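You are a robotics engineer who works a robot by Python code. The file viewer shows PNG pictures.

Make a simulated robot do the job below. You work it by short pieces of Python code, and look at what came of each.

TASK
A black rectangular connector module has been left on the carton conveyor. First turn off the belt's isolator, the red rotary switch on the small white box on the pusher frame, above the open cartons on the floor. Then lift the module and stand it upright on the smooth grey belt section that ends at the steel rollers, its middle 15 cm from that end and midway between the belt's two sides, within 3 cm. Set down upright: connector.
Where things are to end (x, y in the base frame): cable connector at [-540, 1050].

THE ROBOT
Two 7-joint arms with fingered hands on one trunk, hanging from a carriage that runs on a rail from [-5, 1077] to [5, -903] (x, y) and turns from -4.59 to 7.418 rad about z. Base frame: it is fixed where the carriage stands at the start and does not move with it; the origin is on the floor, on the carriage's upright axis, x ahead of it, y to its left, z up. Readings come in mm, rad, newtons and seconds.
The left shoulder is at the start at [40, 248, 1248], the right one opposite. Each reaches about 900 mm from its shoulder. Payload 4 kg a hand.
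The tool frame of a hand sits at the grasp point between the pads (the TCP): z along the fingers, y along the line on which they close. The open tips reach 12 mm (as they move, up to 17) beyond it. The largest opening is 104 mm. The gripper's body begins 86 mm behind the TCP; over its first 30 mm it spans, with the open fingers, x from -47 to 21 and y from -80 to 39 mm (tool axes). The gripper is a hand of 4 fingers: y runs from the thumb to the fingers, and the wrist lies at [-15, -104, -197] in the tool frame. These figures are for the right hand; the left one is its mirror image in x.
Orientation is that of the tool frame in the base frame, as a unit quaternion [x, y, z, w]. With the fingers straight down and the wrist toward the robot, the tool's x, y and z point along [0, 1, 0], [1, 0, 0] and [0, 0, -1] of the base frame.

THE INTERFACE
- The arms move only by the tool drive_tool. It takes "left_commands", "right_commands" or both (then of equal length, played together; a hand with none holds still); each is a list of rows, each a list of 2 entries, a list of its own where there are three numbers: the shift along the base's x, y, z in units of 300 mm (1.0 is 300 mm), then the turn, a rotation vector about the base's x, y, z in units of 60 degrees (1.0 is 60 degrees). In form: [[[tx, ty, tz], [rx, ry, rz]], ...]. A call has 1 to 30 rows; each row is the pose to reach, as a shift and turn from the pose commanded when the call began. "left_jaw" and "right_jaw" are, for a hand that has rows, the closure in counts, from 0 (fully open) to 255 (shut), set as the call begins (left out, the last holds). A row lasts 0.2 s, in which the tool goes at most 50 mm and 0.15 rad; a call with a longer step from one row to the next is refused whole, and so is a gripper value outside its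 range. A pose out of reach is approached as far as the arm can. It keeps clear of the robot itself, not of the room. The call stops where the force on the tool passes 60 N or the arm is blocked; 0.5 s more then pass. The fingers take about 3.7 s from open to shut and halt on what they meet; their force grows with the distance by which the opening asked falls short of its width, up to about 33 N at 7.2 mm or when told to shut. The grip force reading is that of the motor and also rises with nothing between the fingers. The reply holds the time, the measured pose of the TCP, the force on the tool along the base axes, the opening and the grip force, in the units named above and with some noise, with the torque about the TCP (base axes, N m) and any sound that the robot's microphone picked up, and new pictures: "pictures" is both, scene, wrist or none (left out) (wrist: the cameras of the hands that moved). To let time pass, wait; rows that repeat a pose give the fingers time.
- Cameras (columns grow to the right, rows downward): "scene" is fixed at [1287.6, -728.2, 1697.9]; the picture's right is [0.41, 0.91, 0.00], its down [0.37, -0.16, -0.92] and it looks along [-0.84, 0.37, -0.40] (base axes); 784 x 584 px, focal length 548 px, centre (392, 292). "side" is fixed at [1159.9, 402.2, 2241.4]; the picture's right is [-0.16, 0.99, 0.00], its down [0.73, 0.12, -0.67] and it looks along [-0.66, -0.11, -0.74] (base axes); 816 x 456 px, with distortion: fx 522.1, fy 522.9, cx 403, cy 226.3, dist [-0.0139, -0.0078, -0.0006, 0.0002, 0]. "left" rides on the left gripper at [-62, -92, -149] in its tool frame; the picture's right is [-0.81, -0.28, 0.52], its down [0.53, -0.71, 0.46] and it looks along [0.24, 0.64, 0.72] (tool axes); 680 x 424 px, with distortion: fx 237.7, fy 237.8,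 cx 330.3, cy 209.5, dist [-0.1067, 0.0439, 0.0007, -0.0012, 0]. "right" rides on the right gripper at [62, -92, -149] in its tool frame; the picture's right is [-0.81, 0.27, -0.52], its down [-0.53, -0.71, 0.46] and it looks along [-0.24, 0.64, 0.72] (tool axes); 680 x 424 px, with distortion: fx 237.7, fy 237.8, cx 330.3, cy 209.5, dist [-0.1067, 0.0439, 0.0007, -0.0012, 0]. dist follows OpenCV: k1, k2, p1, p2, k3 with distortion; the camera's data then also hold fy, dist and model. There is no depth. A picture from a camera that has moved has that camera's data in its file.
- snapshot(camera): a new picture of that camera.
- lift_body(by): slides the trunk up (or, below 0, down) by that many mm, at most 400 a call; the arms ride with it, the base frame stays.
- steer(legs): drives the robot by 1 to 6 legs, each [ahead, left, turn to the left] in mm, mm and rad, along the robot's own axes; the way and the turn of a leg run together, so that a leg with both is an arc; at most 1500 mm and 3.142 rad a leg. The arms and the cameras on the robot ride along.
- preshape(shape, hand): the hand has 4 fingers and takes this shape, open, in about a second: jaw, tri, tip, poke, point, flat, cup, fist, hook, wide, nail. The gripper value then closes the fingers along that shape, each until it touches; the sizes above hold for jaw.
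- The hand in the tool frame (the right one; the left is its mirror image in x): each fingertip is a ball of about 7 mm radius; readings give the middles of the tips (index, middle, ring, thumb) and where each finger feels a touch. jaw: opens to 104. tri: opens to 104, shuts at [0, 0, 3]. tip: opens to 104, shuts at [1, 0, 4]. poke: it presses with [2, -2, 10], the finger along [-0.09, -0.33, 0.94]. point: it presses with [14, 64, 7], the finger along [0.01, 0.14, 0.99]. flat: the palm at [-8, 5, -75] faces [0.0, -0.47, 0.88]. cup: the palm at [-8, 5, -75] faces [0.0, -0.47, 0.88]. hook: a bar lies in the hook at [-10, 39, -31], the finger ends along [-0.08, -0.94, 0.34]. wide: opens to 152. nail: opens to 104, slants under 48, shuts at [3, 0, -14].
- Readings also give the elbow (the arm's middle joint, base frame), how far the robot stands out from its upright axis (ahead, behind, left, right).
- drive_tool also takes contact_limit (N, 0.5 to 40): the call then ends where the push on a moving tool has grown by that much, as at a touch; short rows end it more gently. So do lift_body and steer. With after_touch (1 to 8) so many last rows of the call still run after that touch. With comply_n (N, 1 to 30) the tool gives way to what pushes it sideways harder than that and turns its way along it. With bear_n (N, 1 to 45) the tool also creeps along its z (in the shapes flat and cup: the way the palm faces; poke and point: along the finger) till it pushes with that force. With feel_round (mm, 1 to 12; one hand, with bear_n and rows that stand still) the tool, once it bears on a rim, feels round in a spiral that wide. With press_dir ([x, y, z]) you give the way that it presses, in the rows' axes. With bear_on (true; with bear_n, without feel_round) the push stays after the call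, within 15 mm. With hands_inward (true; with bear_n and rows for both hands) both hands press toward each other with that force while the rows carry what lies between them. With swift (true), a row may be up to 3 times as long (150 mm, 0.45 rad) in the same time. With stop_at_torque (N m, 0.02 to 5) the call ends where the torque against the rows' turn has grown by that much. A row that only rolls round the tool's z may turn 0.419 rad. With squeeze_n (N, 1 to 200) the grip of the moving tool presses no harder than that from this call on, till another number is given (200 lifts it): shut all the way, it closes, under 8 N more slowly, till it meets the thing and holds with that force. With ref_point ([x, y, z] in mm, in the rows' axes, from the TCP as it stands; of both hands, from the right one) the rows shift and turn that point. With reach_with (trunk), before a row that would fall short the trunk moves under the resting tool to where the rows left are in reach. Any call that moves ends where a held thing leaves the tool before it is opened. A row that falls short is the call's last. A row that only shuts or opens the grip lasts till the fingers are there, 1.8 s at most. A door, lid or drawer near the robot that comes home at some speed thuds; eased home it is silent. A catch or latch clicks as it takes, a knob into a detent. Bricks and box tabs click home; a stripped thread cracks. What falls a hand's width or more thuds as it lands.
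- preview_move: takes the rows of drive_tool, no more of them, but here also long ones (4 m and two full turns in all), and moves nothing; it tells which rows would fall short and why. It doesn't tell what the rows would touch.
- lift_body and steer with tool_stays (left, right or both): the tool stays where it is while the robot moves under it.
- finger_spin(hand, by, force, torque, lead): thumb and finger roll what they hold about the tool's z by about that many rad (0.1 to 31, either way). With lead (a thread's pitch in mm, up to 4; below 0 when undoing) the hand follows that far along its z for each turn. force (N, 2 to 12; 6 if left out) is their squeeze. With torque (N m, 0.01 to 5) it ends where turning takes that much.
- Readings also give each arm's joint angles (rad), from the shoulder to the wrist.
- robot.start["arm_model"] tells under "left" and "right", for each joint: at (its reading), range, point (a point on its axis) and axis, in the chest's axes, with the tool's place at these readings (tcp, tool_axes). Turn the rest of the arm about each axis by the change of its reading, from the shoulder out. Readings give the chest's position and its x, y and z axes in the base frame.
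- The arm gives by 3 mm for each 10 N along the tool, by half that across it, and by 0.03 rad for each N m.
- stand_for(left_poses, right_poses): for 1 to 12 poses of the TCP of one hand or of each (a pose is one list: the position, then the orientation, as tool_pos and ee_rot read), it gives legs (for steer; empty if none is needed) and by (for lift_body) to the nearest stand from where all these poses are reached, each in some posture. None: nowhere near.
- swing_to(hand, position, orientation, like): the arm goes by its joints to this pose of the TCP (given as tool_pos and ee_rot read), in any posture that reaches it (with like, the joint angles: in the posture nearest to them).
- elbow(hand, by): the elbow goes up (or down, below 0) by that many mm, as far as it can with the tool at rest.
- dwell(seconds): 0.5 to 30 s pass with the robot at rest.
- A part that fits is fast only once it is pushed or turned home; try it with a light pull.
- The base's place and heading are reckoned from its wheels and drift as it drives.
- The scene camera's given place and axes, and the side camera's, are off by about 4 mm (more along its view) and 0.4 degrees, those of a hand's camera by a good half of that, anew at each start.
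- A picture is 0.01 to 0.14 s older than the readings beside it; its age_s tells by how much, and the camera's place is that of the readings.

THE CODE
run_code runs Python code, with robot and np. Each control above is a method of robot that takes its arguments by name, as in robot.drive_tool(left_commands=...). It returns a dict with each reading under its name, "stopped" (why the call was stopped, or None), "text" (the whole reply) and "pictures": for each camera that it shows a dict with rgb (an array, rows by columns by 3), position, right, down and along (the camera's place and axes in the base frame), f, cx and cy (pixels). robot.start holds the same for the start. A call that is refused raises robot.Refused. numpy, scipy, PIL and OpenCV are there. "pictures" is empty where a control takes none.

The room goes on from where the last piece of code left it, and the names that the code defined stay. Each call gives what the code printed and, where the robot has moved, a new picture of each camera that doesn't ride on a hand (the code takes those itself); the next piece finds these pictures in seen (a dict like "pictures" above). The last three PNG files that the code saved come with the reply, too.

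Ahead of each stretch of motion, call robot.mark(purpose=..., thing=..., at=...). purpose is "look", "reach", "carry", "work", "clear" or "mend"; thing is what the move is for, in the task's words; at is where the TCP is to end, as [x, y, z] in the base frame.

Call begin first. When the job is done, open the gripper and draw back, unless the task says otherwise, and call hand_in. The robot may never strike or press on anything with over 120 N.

Request:
begin()

```text
The code runs in /workdir/runs/start0.
clock: 0.0
left_tool_pos: [535.1, 192.1, 1175.7]
left_ee_rot: [0.707, 0.707, 0.0, 0.0]
left_contact_force: [0.5, 0.4, 0.4]
left_ft_torque: [-0.01, 0.0, 0.01]
left_gripper_width: 103.9
left_finger_force: 0.0
left_shape: jaw
left_fingertips: [[-5.1, 58.0, 3.1], [11.5, 59.2, 3.5], [28.1, 60.7, -0.4], [-0.1, -59.5, 1.4]]
left_joint angles: [0.976, 0.524, -0.468, 2.019, 0.677, -2.009, 0.679]
left_elbow: [293.4, 400.0, 1110.0]
right_tool_pos: [537.6, -307.6, 1075.4]
right_ee_rot: [0.707, 0.707, 0.001, 0.001]
right_contact_force: [0.5, -0.4, 0.1]
right_ft_torque: [0.04, 0.02, -0.03]
right_gripper_width: 103.8
right_finger_force: 0.1
right_shape: jaw
right_fingertips: [[5.8, 57.8, 2.4], [-11.1, 58.8, 3.8], [-28.4, 58.9, 0.0], [-0.5, -58.6, 2.6]]
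right_joint angles: [0.654, 0.962, -0.398, 2.061, 0.862, -1.566, 0.62]
right_elbow: [179.6, -508.9, 1111.8]
trunk travel left (down, up): [-370.0, 393.0]
robot x, y, heading: [1.0, 1.2, 0.001]
stands out: [614.0, 94.0, 476.0, 591.0]
chest position: [0.7, -0.1, 1247.9]
chest axes: [[1.0, 0.0, 0.0], [0.0, 1.0, 0.0], [0.0, 0.0, 1.0]]
at 0 s; pictures: scene, side
```

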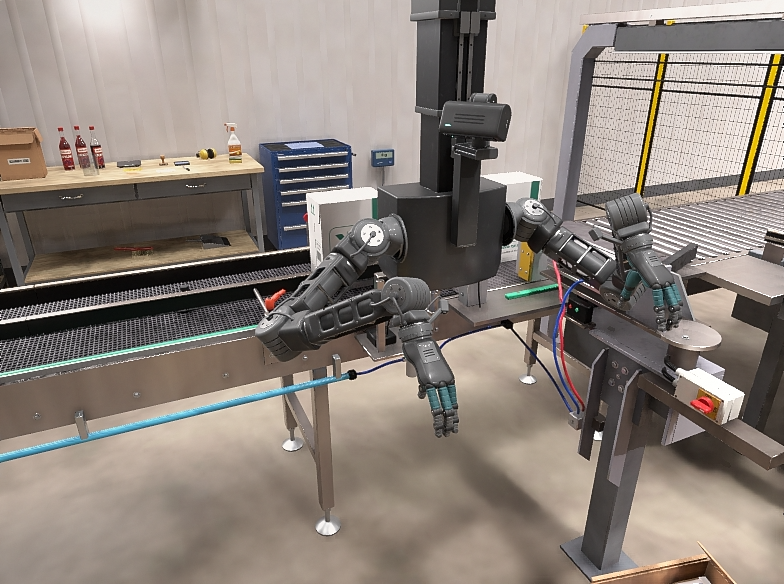

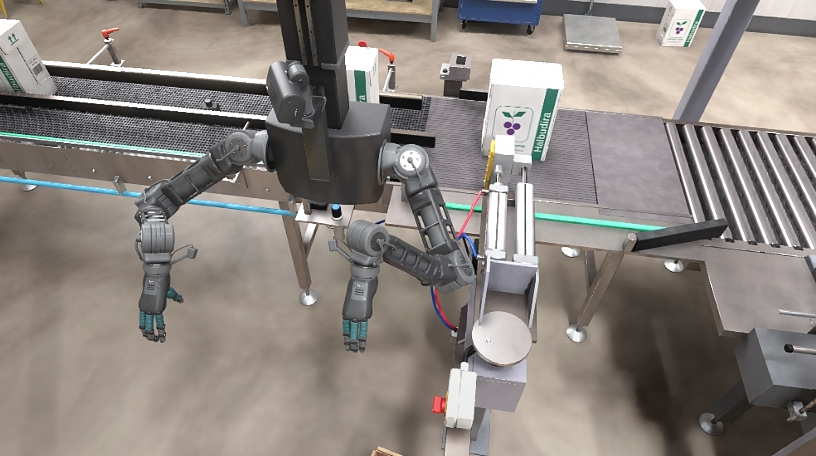

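```python
from PIL import Image
import cv2, json
print(robot.start.keys())
print(robot.start['arm_model'])
print([m for m in dir(robot) if not m.startswith('_')])
P=robot.start['pictures']
for k,v in P.items():
    print(k,{a:b for a,b in v.items() if a!='rgb'})
def crop(pic,box,s,name):
    im=Image.fromarray(pic['rgb'] if isinstance(pic,dict) else pic).crop(box)
    im=im.resize((im.width*s,im.height*s),Image.BICUBIC); im.save(name)
crop(P['scene'],(640,330,784,470),6,'a.png')
crop(P['side'],(400,330,540,456),6,'b.png')
crop(P['side'],(160,60,280,150),8,'c.png')
```

```text
dict_keys(['stopped', 'text', 'clock', 'left_tool_pos', 'left_ee_rot', 'left_contact_force', 'left_ft_torque', 'left_gripper_width', 'left_finger_force', 'left_shape', 'left_fingertips', 'left_joint angles', 'left_elbow', 'right_tool_pos', 'right_ee_rot', 'right_contact_force', 'right_ft_torque', 'right_gripper_width', 'right_finger_force', 'right_shape', 'right_fingertips', 'right_joint angles', 'right_elbow', 'trunk travel left (down, up)', 'robot x, y, heading', 'stands out', 'chest position', 'chest axes', 'pictures', 'arm_model'])
{'left': {'at': [0.97634, 0.52273, -0.46705, 2.019, 0.67806, -2.00957, 0.67823], 'range': [[-1.15192, 2.96706], [-0.40143, 2.56563], [-2.56563, 2.56563], [0.03491, 2.51327], [-2.86234, 2.86234], [-2.00713, 2.00713], [-3.00197, 3.00197]], 'point': [[40.0, 176.5, 0.0], [40.0, 248.3, 0.0], [109.9, 296.9, -47.2], [294.0, 398.3, -138.6], [357.6, 343.0, -58.0], [431.2, 207.3, 124.5], [464.3, 207.3, 80.6]], 'axis': [[0.0, -1.0, 0.0], [0.5601, 0.0, 0.8284], [-0.7178, -0.4993, 0.4853], [0.117, -0.7736, -0.6227], [-0.3076, 0.568, -0.7634], [-0.5012, -0.7787, -0.3774], [-0.6015, -0.0001, 0.7989]], 'slides': [False, False, False, False, False, False, False], 'tcp': [535.5, 192.3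, -72.8], 'tool_axes': [[-0.0001, 1.0, 0.0], [1.0, 0.0001, -0.0004], [-0.0004, 0.0, -1.0]]}, 'right': {'at': [0.65397, 0.9622, -0.39846, 2.06054, 0.86272, -1.56556, 0.61977], 'range': [[-1.15192, 2.96706], [-0.40143, 2.56563], [-2.56563, 2.56563], [0.03491, 2.51327], [-2.86234, 2.86234], [-2.00713, 2.00713], [-3.00197, 3.00197]], 'point': [[40.0, -176.5, 0.0], [40.0, -248.3, 0.0], [73.8, -328.1, -44.1], [181.3, -507.7, -137.7], [277.6, -461.3, -91.0], [433.6, -322.2, 25.0], [466.7, -322.2, -18.9]], 'axis': [[0.0, -1.0, 0.0], [-0.7937, 0.0, -0.6083], [0.3478, -0.8205, -0.4537], [-0.1521, -0.5269, 0.8362], [0.6528, 0.5817, 0.4853], [0.4648, -0.8134, 0.3498], [0.6016, 0.0003, -0.7988]], 'slides': [False, False, False, False, False, False, False], 'tcp': [538.0, -307.2, -172.3], 'tool_axes': [[-0.0011, 1.0, -0.0004], [1.0, 0.0011, -0.0002], [-0.0002, -0.0004, -1.0]]}}
['Refused', 'start']
scene {'position': array([1287.6, -728.2, 1697.9]), 'right': array([0.409 , 0.9125, 0.    ]), 'down': array([ 0.3668, -0.1644, -0.9157]), 'along': array([-0.8356,  0.3745, -0.4019]), 'f': 547.9, 'cx': 392.0, 'cy': 292.0, 'age_s': 0.096}
right {'position': array([ 445.8, -245.5, 1224.3]), 'right': array([ 0.276 , -0.8102,  0.5172]), 'down': array([-0.7124, -0.5336, -0.4557]), 'along': array([ 0.6453, -0.2426, -0.7244]), 'f': 237.7, 'cx': 330.3, 'cy': 209.5, 'fy': 237.8, 'dist': array([-0.1067,  0.0439,  0.0007, -0.0012,  0.    ]), 'model': 'radial', 'age_s': 0.031}
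left {'position': array([ 443.5,  131. , 1322.8]), 'right': array([-0.274 , -0.8107, -0.5173]), 'down': array([-0.714 ,  0.5318, -0.4554]), 'along': array([ 0.6443,  0.2446, -0.7245]), 'f': 237.7, 'cx': 330.3, 'cy': 209.5, 'fy': 237.8, 'dist': array([-0.1067,  0.0439,  0.0007, -0.0012,  0.    ]), 'model': 'radial', 'age_s': 0.025}
side {'position': array([1159.9,  402.2, 2241.4]), 'right': array([-0.1584,  0.9874,  0.    ]), 'down': array([ 0.7335,  0.1177, -0.6694]), 'along': array([-0.6609, -0.106 , -0.7429]), 'f': 522.1, 'cx': 403.0, 'cy': 226.3, 'fy': 522.9, 'dist': array([-0.0139, -0.0078, -0.0006,  0.0002,  0.    ]), 'model': 'radial', 'age_s': 0.063}
at 0 s; pictures: a.png, b.png, c.png
```

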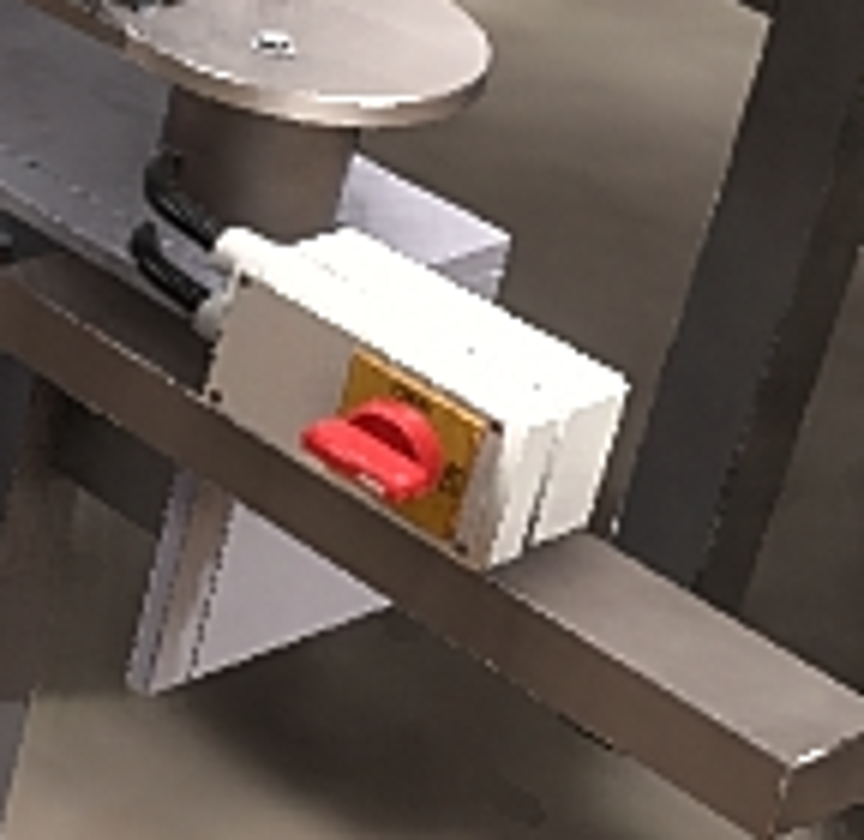

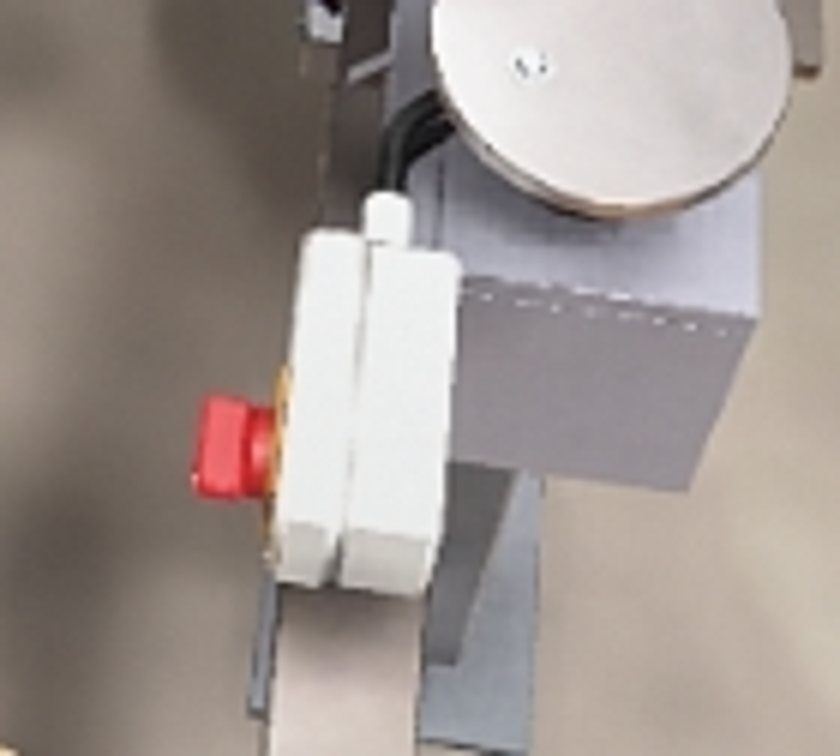

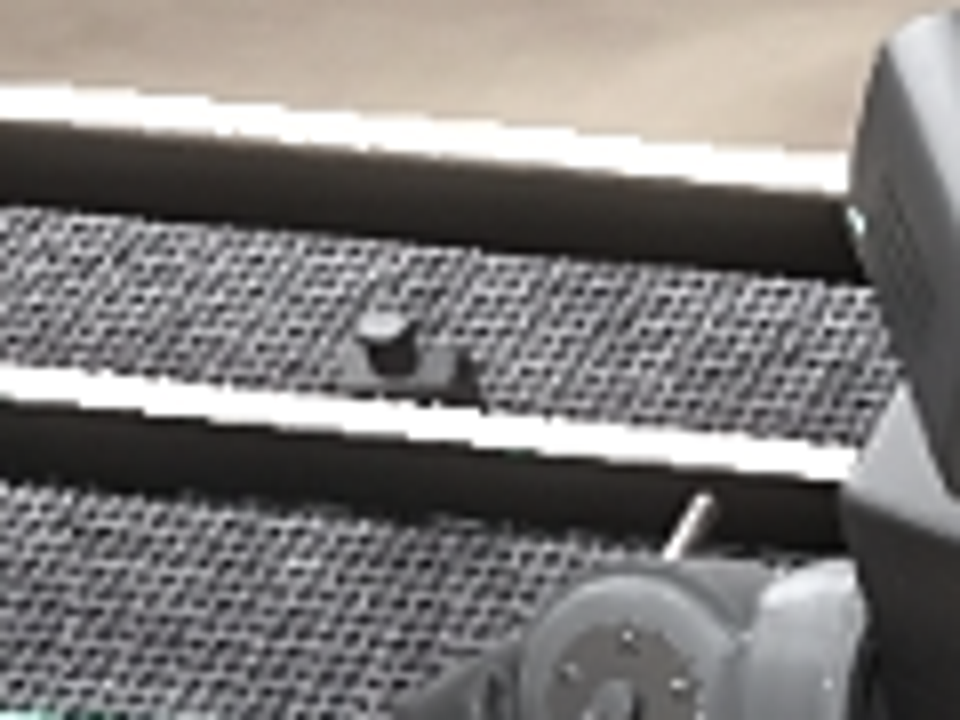

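```python
def ray(p,u,v):
    K=np.array([[p['f'],0,p['cx']],[0,p.get('fy',p['f']),p['cy']],[0,0,1.]])
    d=np.array(p.get('dist',np.zeros(5)),float)
    x=cv2.undistortPointsIter(np.array([[[u,v]]],float),K,d,None,None,(3,100,1e-9))[0,0]
    r=x[0]*p['right']+x[1]*p['down']+p['along']
    return np.array(p['position'],float),r/np.linalg.norm(r)
def proj(p,X):
    X=np.atleast_2d(np.array(X,float))-p['position']
    C=np.stack([X@p['right'],X@p['down'],X@p['along']],1)
    K=np.array([[p['f'],0,p['cx']],[0,p.get('fy',p['f']),p['cy']],[0,0,1.]])
    d=np.array(p.get('dist',np.zeros(5)),float)
    return cv2.projectPoints(C,np.zeros(3),np.zeros(3),K,d)[0][:,0]
def tri(*rs):
    A=np.zeros((3,3));b=np.zeros(3)
    for o,d in rs:
        M=np.eye(3)-np.outer(d,d);A+=M;b+=M@o
    X=np.linalg.solve(A,b)
    return X.round(1),[round(float(np.linalg.norm(np.cross(X-o,d))),1) for o,d in rs]
def onplane(r,val,ax=2):
    o,d=r; return (o+d*(val-o[ax])/d[ax]).round(1)
sc,sd=P['scene'],P['side']
print('knob',tri(ray(sc,640+360/6-.5,330+460/6-.5),ray(sd,400+200/6-.5,330+448/6-.5)))
print('box corner front top',tri(ray(sc,640+510/6-.5,330+420/6-.5),ray(sd,400+280/6-.5,330+520/6-.5)))
print('box corner rear top',tri(ray(sc,640+240/6-.5,330+265/6-.5),ray(sd,400+305/6-.5,330+232/6-.5)))
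print('mod',tri(ray(sc,185,286),ray(sd,160+385/8-.5,60+325/8-.5)))
crop(P['left'],(0,0,680,424),2,'a.png')
crop(P['right'],(0,0,680,424),2,'b.png')
crop(sc,(130,250,250,330),8,'c.png')
```

```text
knob (array([590.8, 390. , 920.7]), [1.9, 1.9])
box corner front top (array([625. , 426.3, 948.3]), [1.5, 1.5])
box corner rear top (array([497.5, 424.7, 949.5]), [2.3, 2.3])
mod (array([-500.5, -673.6,  997.7]), [4.8, 4.8])
at 0 s; pictures: a.png, b.png, c.png
```

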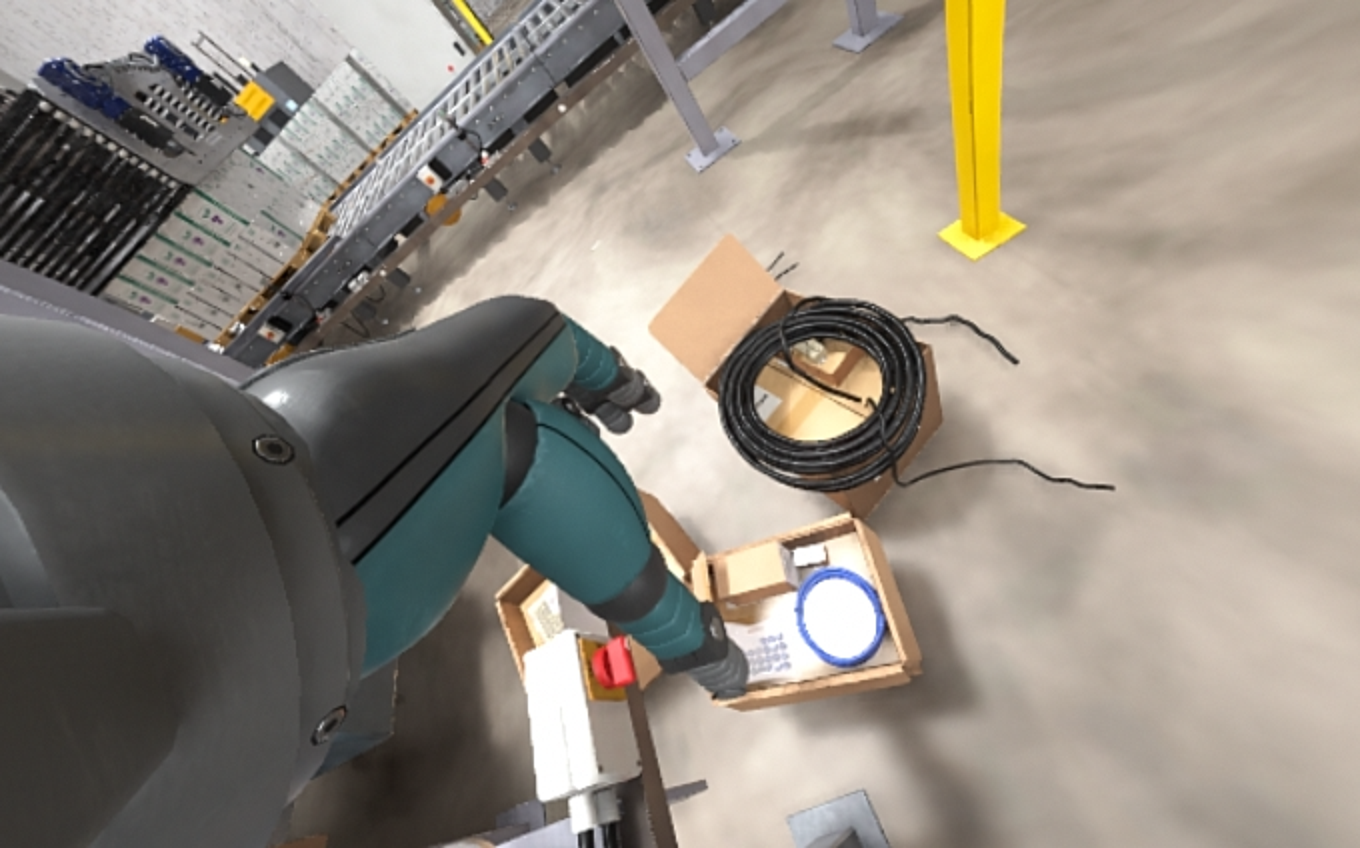

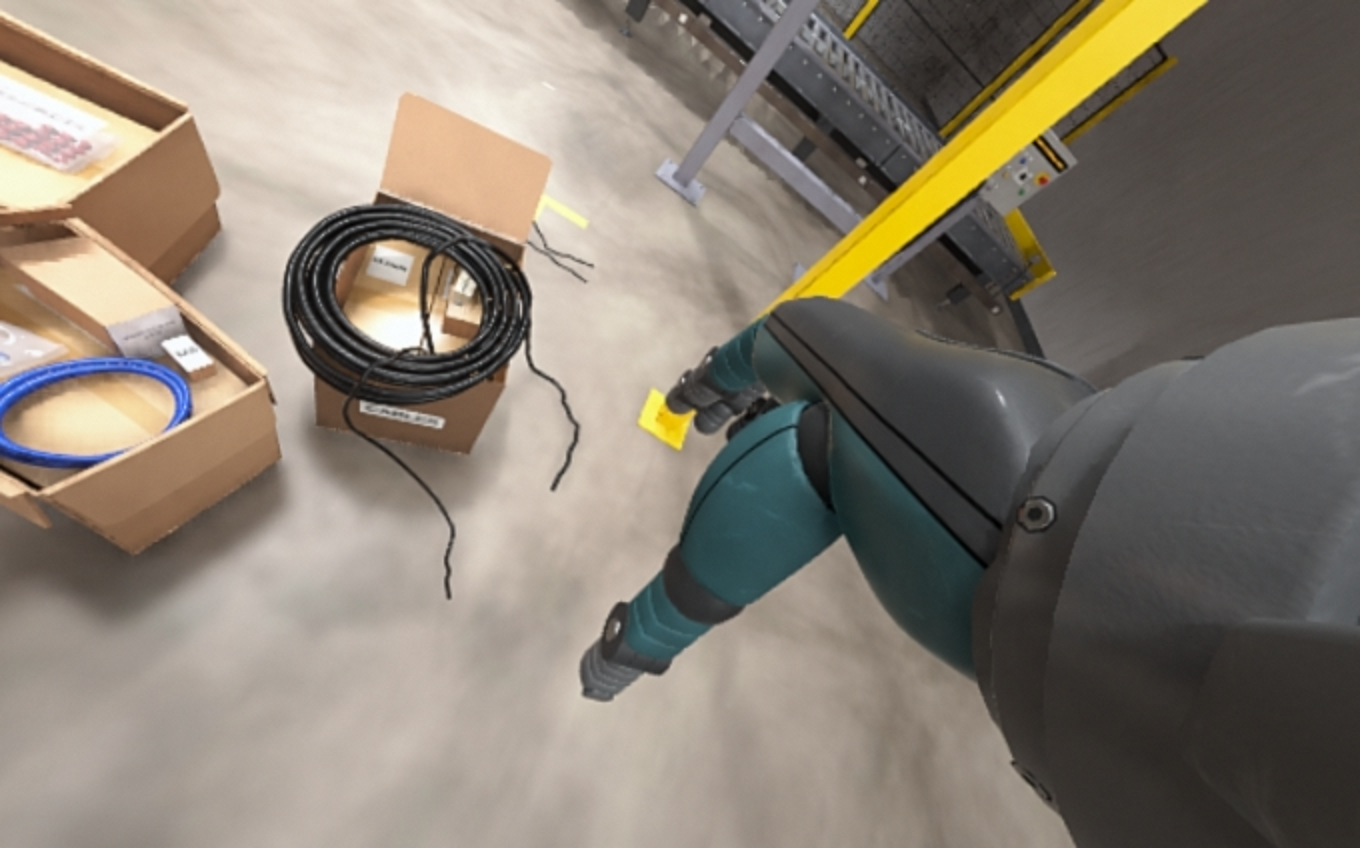

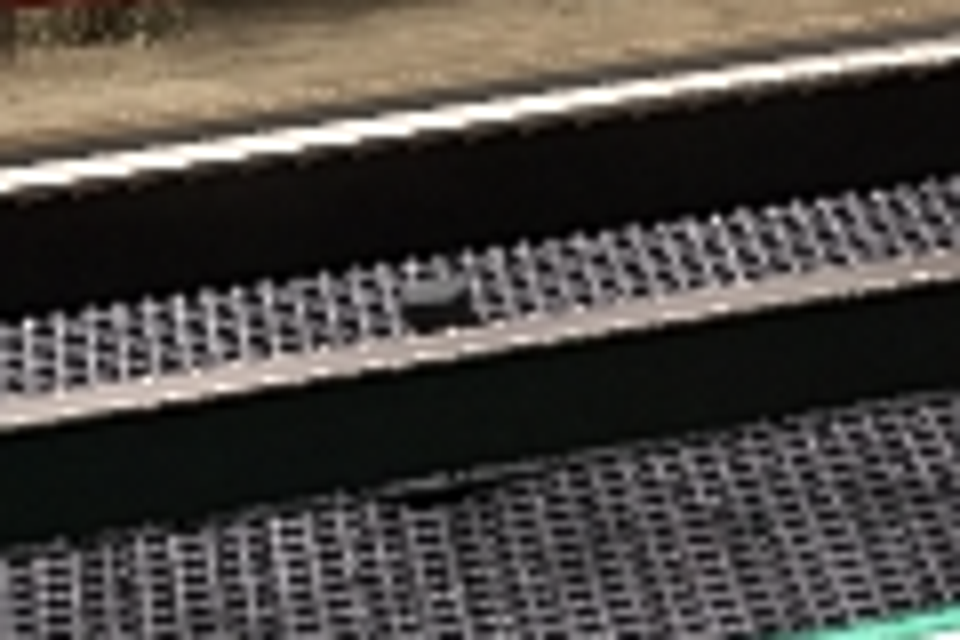

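```python
def snap(c,n=1):
    ps=[]
    for i in range(n):
        r=robot.snapshot(camera=c); ps.append(r['pictures'][c])
    p=dict(ps[-1]); p['rgb']=np.mean([q['rgb'].astype(float) for q in ps],0).round().astype(np.uint8)
    p['position']=np.mean([q['position'] for q in ps],0)
    return p,r
sc2,r=snap('scene',4); sd2,r=snap('side',4); l0,r=snap('left',3)
print(r['text'])
def crop(pic,box,s,name,gamma=1.0):
    a=pic['rgb'] if isinstance(pic,dict) else pic
    a=(255*(a/255.)**gamma).astype(np.uint8)
    im=Image.fromarray(a).crop(box)
    im=im.resize((int(im.width*s),int(im.height*s)),Image.LANCZOS); im.save(name)
crop(sc2,(680,375,740,430),16,'a.png')
crop(l0,(270,300,340,365),14,'b.png')
crop(sd2,(0,0,816,456),2,'c.png')
```

```text
taken
at 0 s; pictures: a.png, b.png, c.png
```

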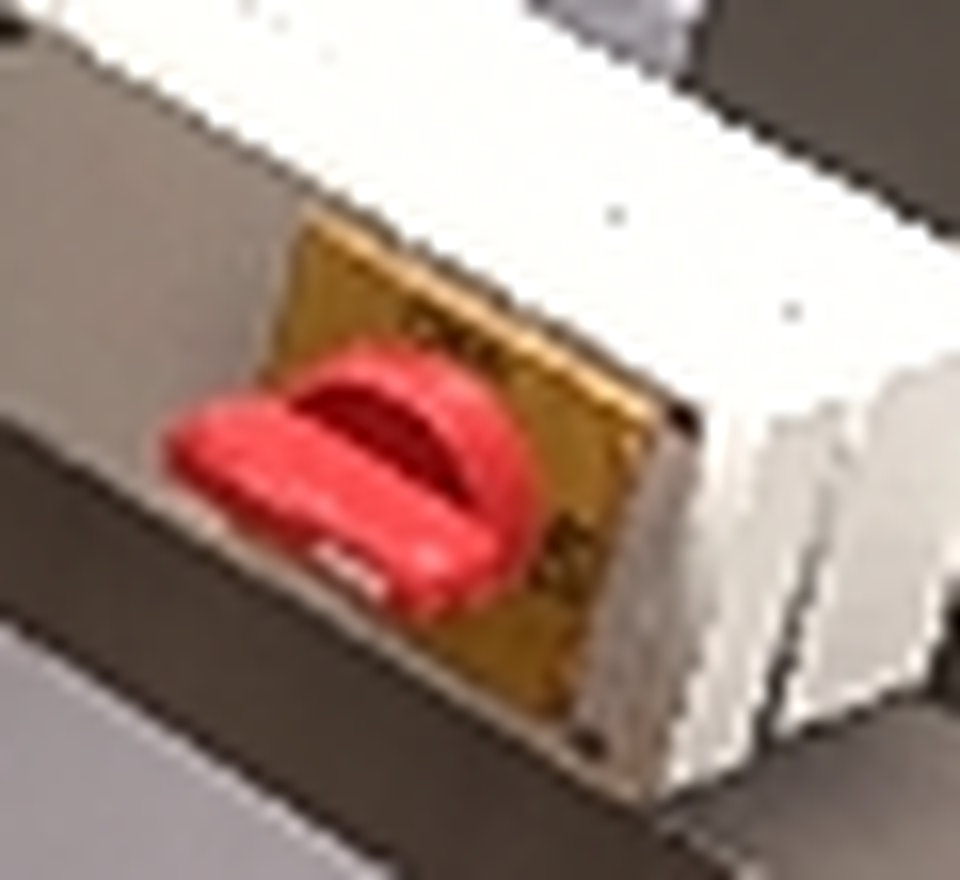

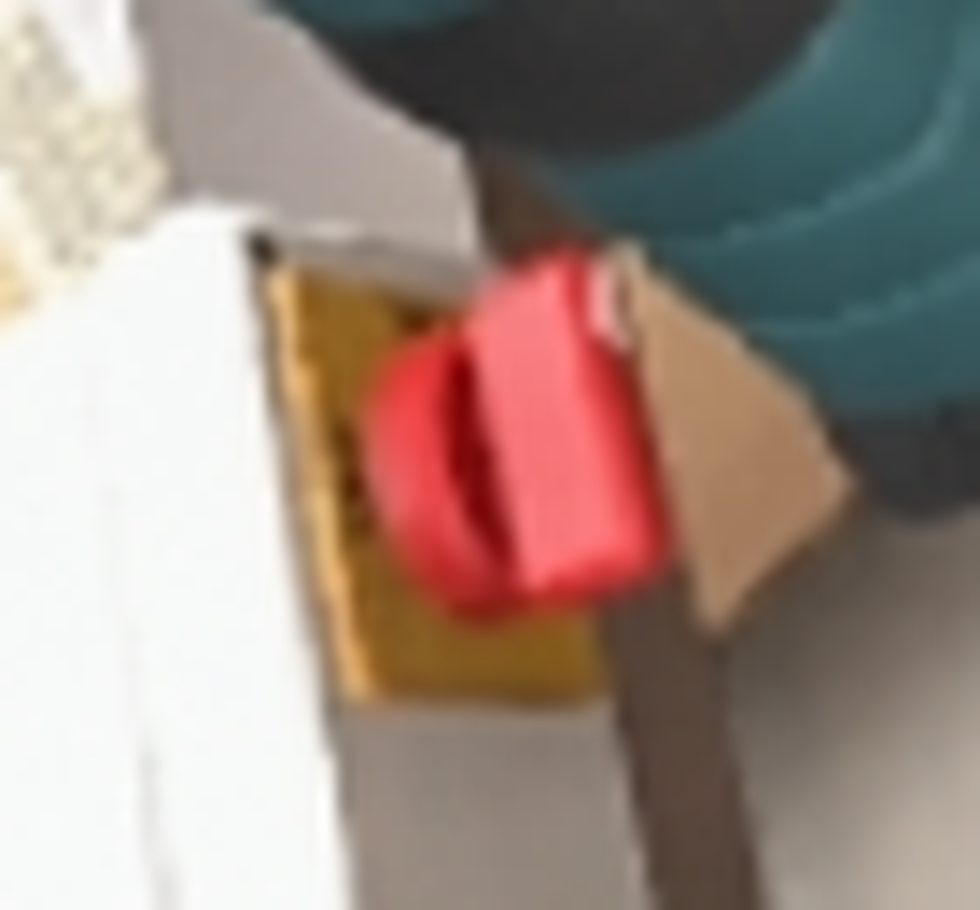

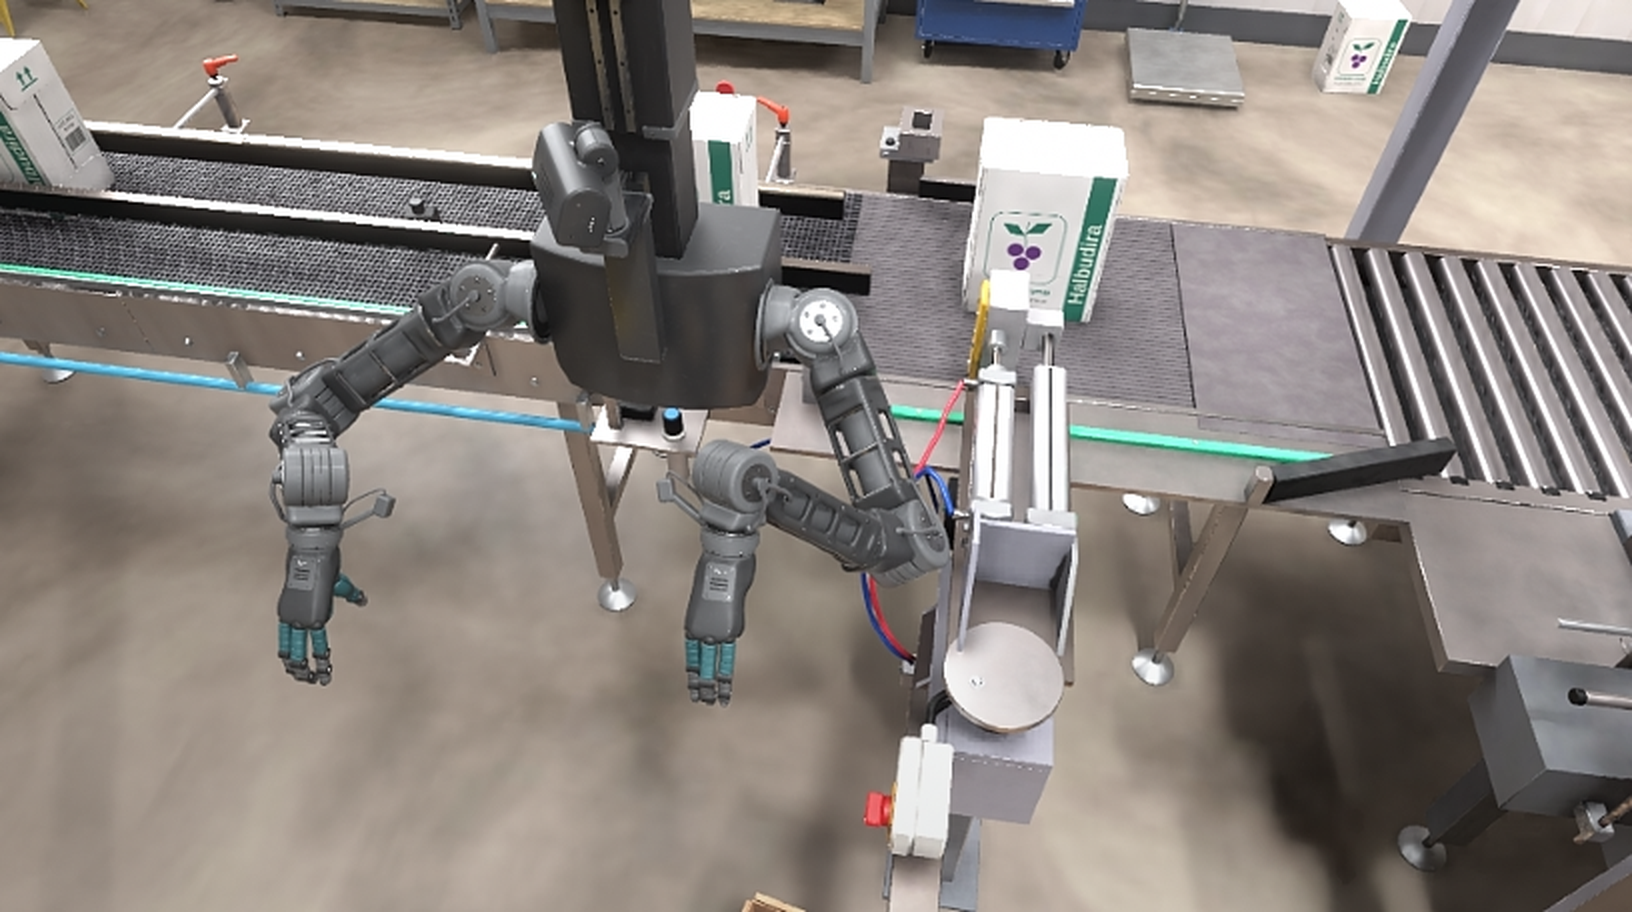

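```python
def ortho(p,o,ex,ey,w,h,res,name=None,gamma=1.0):
    # o: top left; ex right; ey down; w,h mm; res px/mm
    W,H=int(w*res),int(h*res)
    uu,vv=np.meshgrid(np.arange(W)/res,np.arange(H)/res)
    X=np.array(o,float)+uu[...,None]*np.array(ex,float)+vv[...,None]*np.array(ey,float)
    uv=proj(p,X.reshape(-1,3)).reshape(H,W,2).astype(np.float32)
    a=cv2.remap(p['rgb'],uv[...,0],uv[...,1],cv2.INTER_CUBIC)
    a=(255*(a/255.)**gamma).astype(np.uint8)
    if name: Image.fromarray(a).save(name)
    return a
def A(u,v): return ray(sc2,680+u/16-.5,375+v/16-.5)
def B(u,v): return ray(l0,270+u/14-.5,300+v/14-.5)
def C(u,v): return ray(sd2,400+u/6-.5,330+v/6-.5)
print('plate TL',tri(A(300,218),B(368,700),C(277,370)))
print('plate TR',tri(A(648,425),B(295,268),C(265,520)))
print('bar top front left',tri(A(170,440),B(655,555),C(203,400)))
print('bar top front right',tri(A(420,595),B(575,250),C(195,490)))
print('pointer',tri(A(352,568),B(605,305)))
print('bar top back left',tri(A(280,395),B(530,595)))
print('bar top back right',tri(A(495,535),B(470,320)))
print('plate BR',onplane(A(555,722),422,1), onplane(B(605,695),422,1))
ortho(sc2,[530,422,970],[1,0,0],[0,0,-1],110,100,8,'a.png',0.8)
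crop(sc2,(400,150,784,500),4,'b.png')
crop(sd2,(380,40,760,400),4,'c.png')
```

```text
plate TL (array([553.3, 421.4, 936.8]), [5.5, 5.2, 3.5])
plate TR (array([614. , 423.8, 932.6]), [6.3, 6.6, 7.2])
bar top front left (array([561.5, 390.6, 910.7]), [5.7, 5.0, 2.8])
bar top front right (array([603.6, 392. , 910.4]), [5.5, 4.2, 2.5])
pointer (array([594.2, 393.3, 907.2]), [4.2, 4.2])
bar top back left (array([562.1, 414.6, 911.1]), [5.6, 5.6])
bar top back right (array([600.2, 414.7, 910.3]), [4.8, 4.8])
plate BR [616.  422.  887.2] [550.8 422.  877.9]
at 0 s; pictures: a.png, b.png, c.png
```

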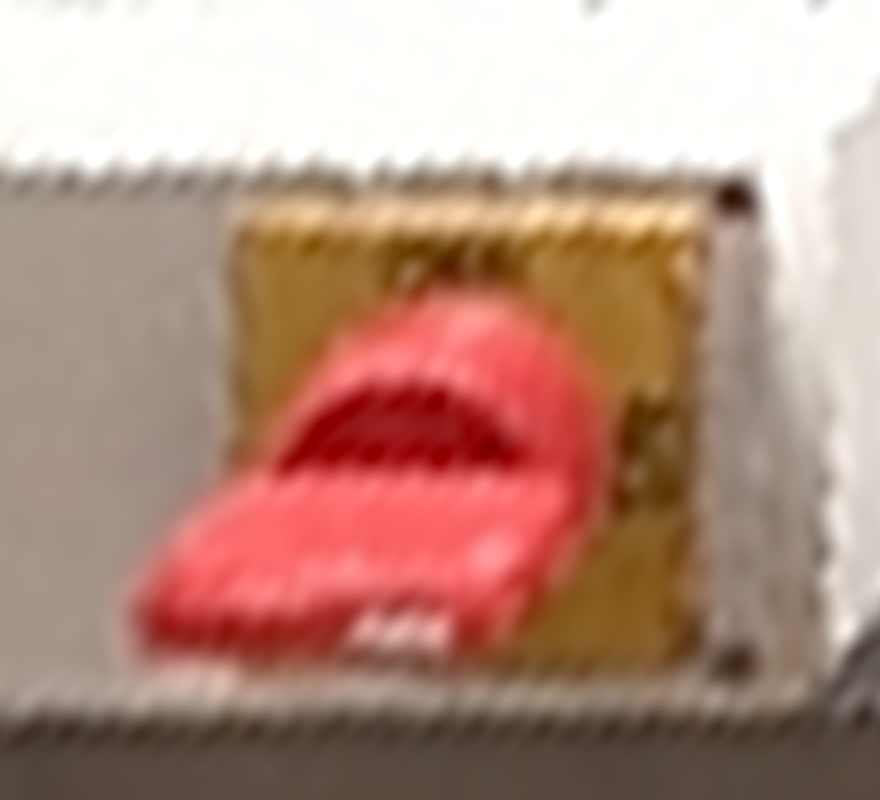

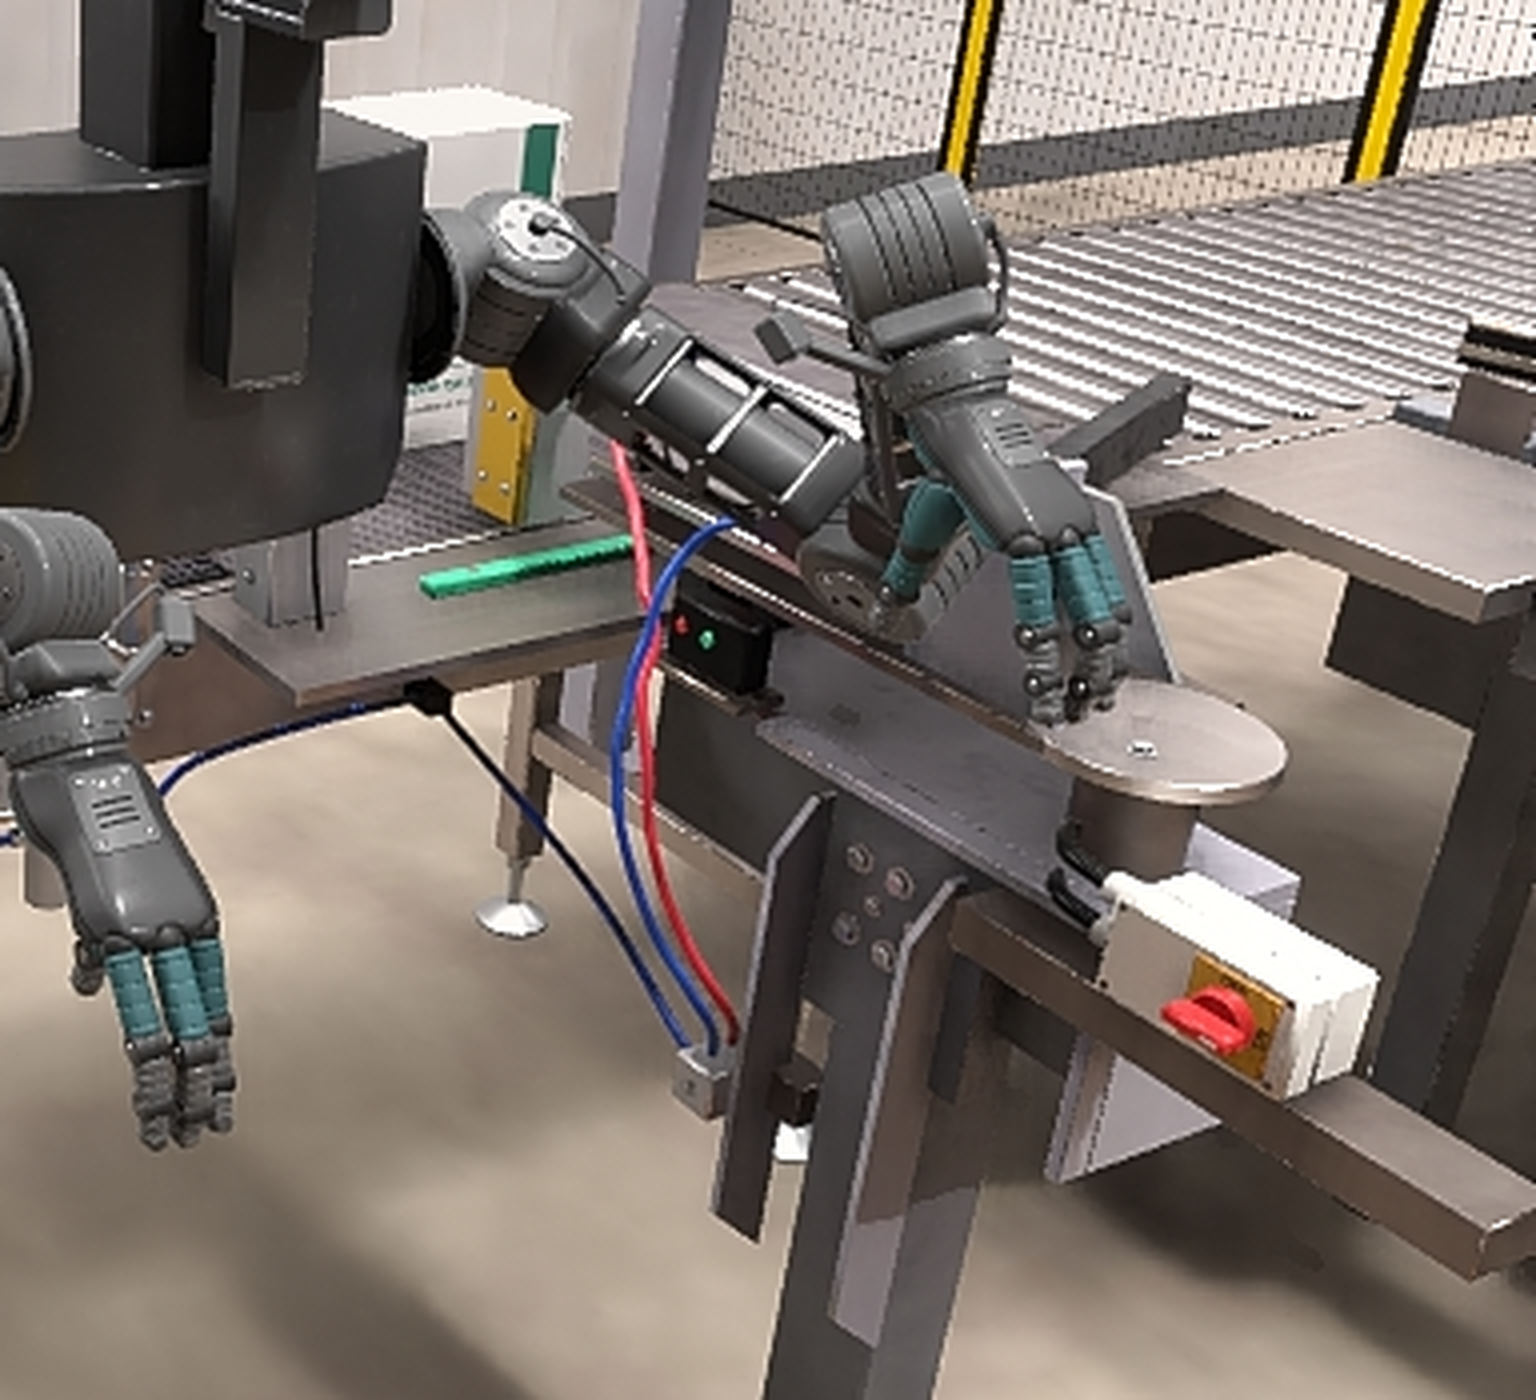

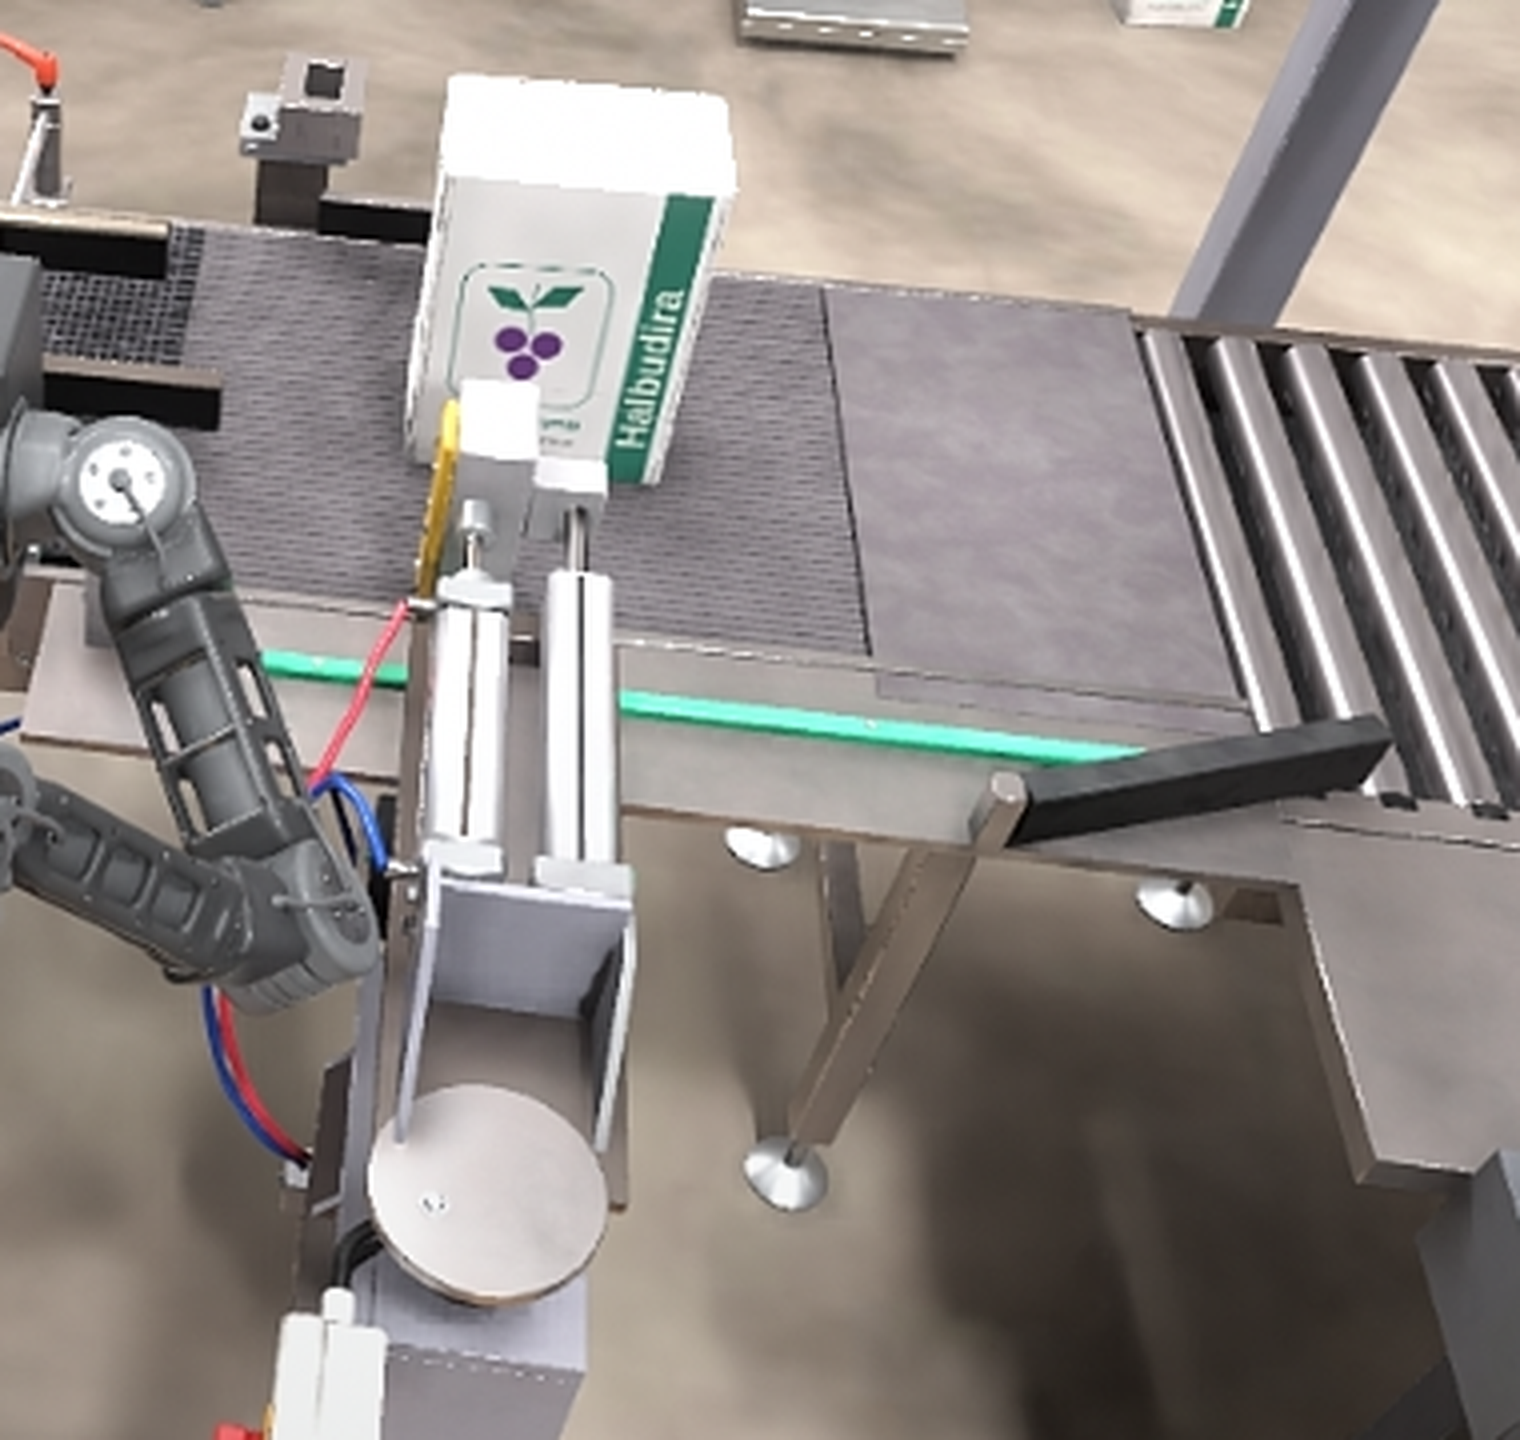

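```python
def A(u,v): return ray(sc2,400+u/4-.5,150+v/4-.5)
def C(u,v): return ray(sd2,380+u/4-.5,40+v/4-.5)
print('carton top near right',tri(A(568,118),C(733,195)))
print('carton green top L',tri(A(530,127),C(667,193)))
print('disc screw',tri(A(1142,747),C(433,1203)))
print('plate corner',tri(A(298,695),C(20,737)))
print('black guide end',tri(A(1190,378),C(1392,738)))
print('yellow bottom near',tri(A(515,525),C(422,600)))
print('pusher gusset top right',tri(A(1085,470),C(632,895)))
for z in (900,920,940):
    print(z,[onplane(C(*uv),z) for uv in [(825,290),(1130,315),(1245,700),(870,655),(878,695),(1258,735)]])
# check calibration with fingertips
from scipy.spatial.transform import Rotation as Rot
S=robot.start
def tips(r,h):
    R=Rot.from_quat(r[h+'_ee_rot']).as_matrix()
    return np.array(r[h+'_tool_pos'])+np.array(r[h+'_fingertips'])@R.T
def overlay(p,pts,box,s,name,gamma=1.0,rad=3):
    crop(p,box,s,name,gamma); im=np.array(Image.open(name))
    for u,v in proj(p,pts):
        cv2.circle(im,(int((u+.5-box[0])*s),int((v+.5-box[1])*s)),rad,(0,255,0),-1)
    Image.fromarray(im).save(name)
T=np.vstack([tips(S,'left'),tips(S,'right')])
overlay(sc2,T,(400,270,700,450),5,'a.png')
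overlay(sd2,T,(120,260,400,370),5,'b.png')
overlay(l0,T[:4],(250,150,420,370),5,'c.png')
```

```text
carton top near right (array([-445.1,  696.3, 1236.2]), [0.1, 0.1])
carton green top L (array([-435.4,  641.3, 1236. ]), [2.2, 2.2])
disc screw (array([ 427.1,  514.3, 1002. ]), [1.2, 1.2])
plate corner (array([-28.4, 147.2, 905.9]), [1.1, 1.1])
black guide end (array([-140.7, 1273.2,  980. ]), [0.1, 0.1])
yellow bottom near (array([-208.9,  482.5,  935.7]), [11.1, 11.1])
pusher gusset top right (array([ 250. ,  625.6, 1124.6]), [6.9, 6.9])
900 [array([-813. ,  884.9,  900. ]), array([-820.5, 1204.8,  900. ]), array([-250.2, 1209.6,  900. ]), array([-254.5,  884.3,  900. ]), array([-204.7,  887. ,  900. ]), array([-208.1, 1212.2,  900. ])]
920 [array([-783.6,  877.7,  920. ]), array([-791. , 1192.8,  920. ]), array([-229.1, 1197.5,  920. ]), array([-233.4,  877.1,  920. ]), array([-184.3,  879.7,  920. ]), array([-187.7, 1200.2,  920. ])]
940 [array([-754.2,  870.5,  940. ]), array([-761.5, 1180.9,  940. ]), array([-208.1, 1185.5,  940. ]), array([-212.3,  869.9,  940. ]), array([-164. ,  872.5,  940. ]), array([-167.3, 1188.1,  940. ])]
at 0 s; pictures: a.png, b.png, c.png
```

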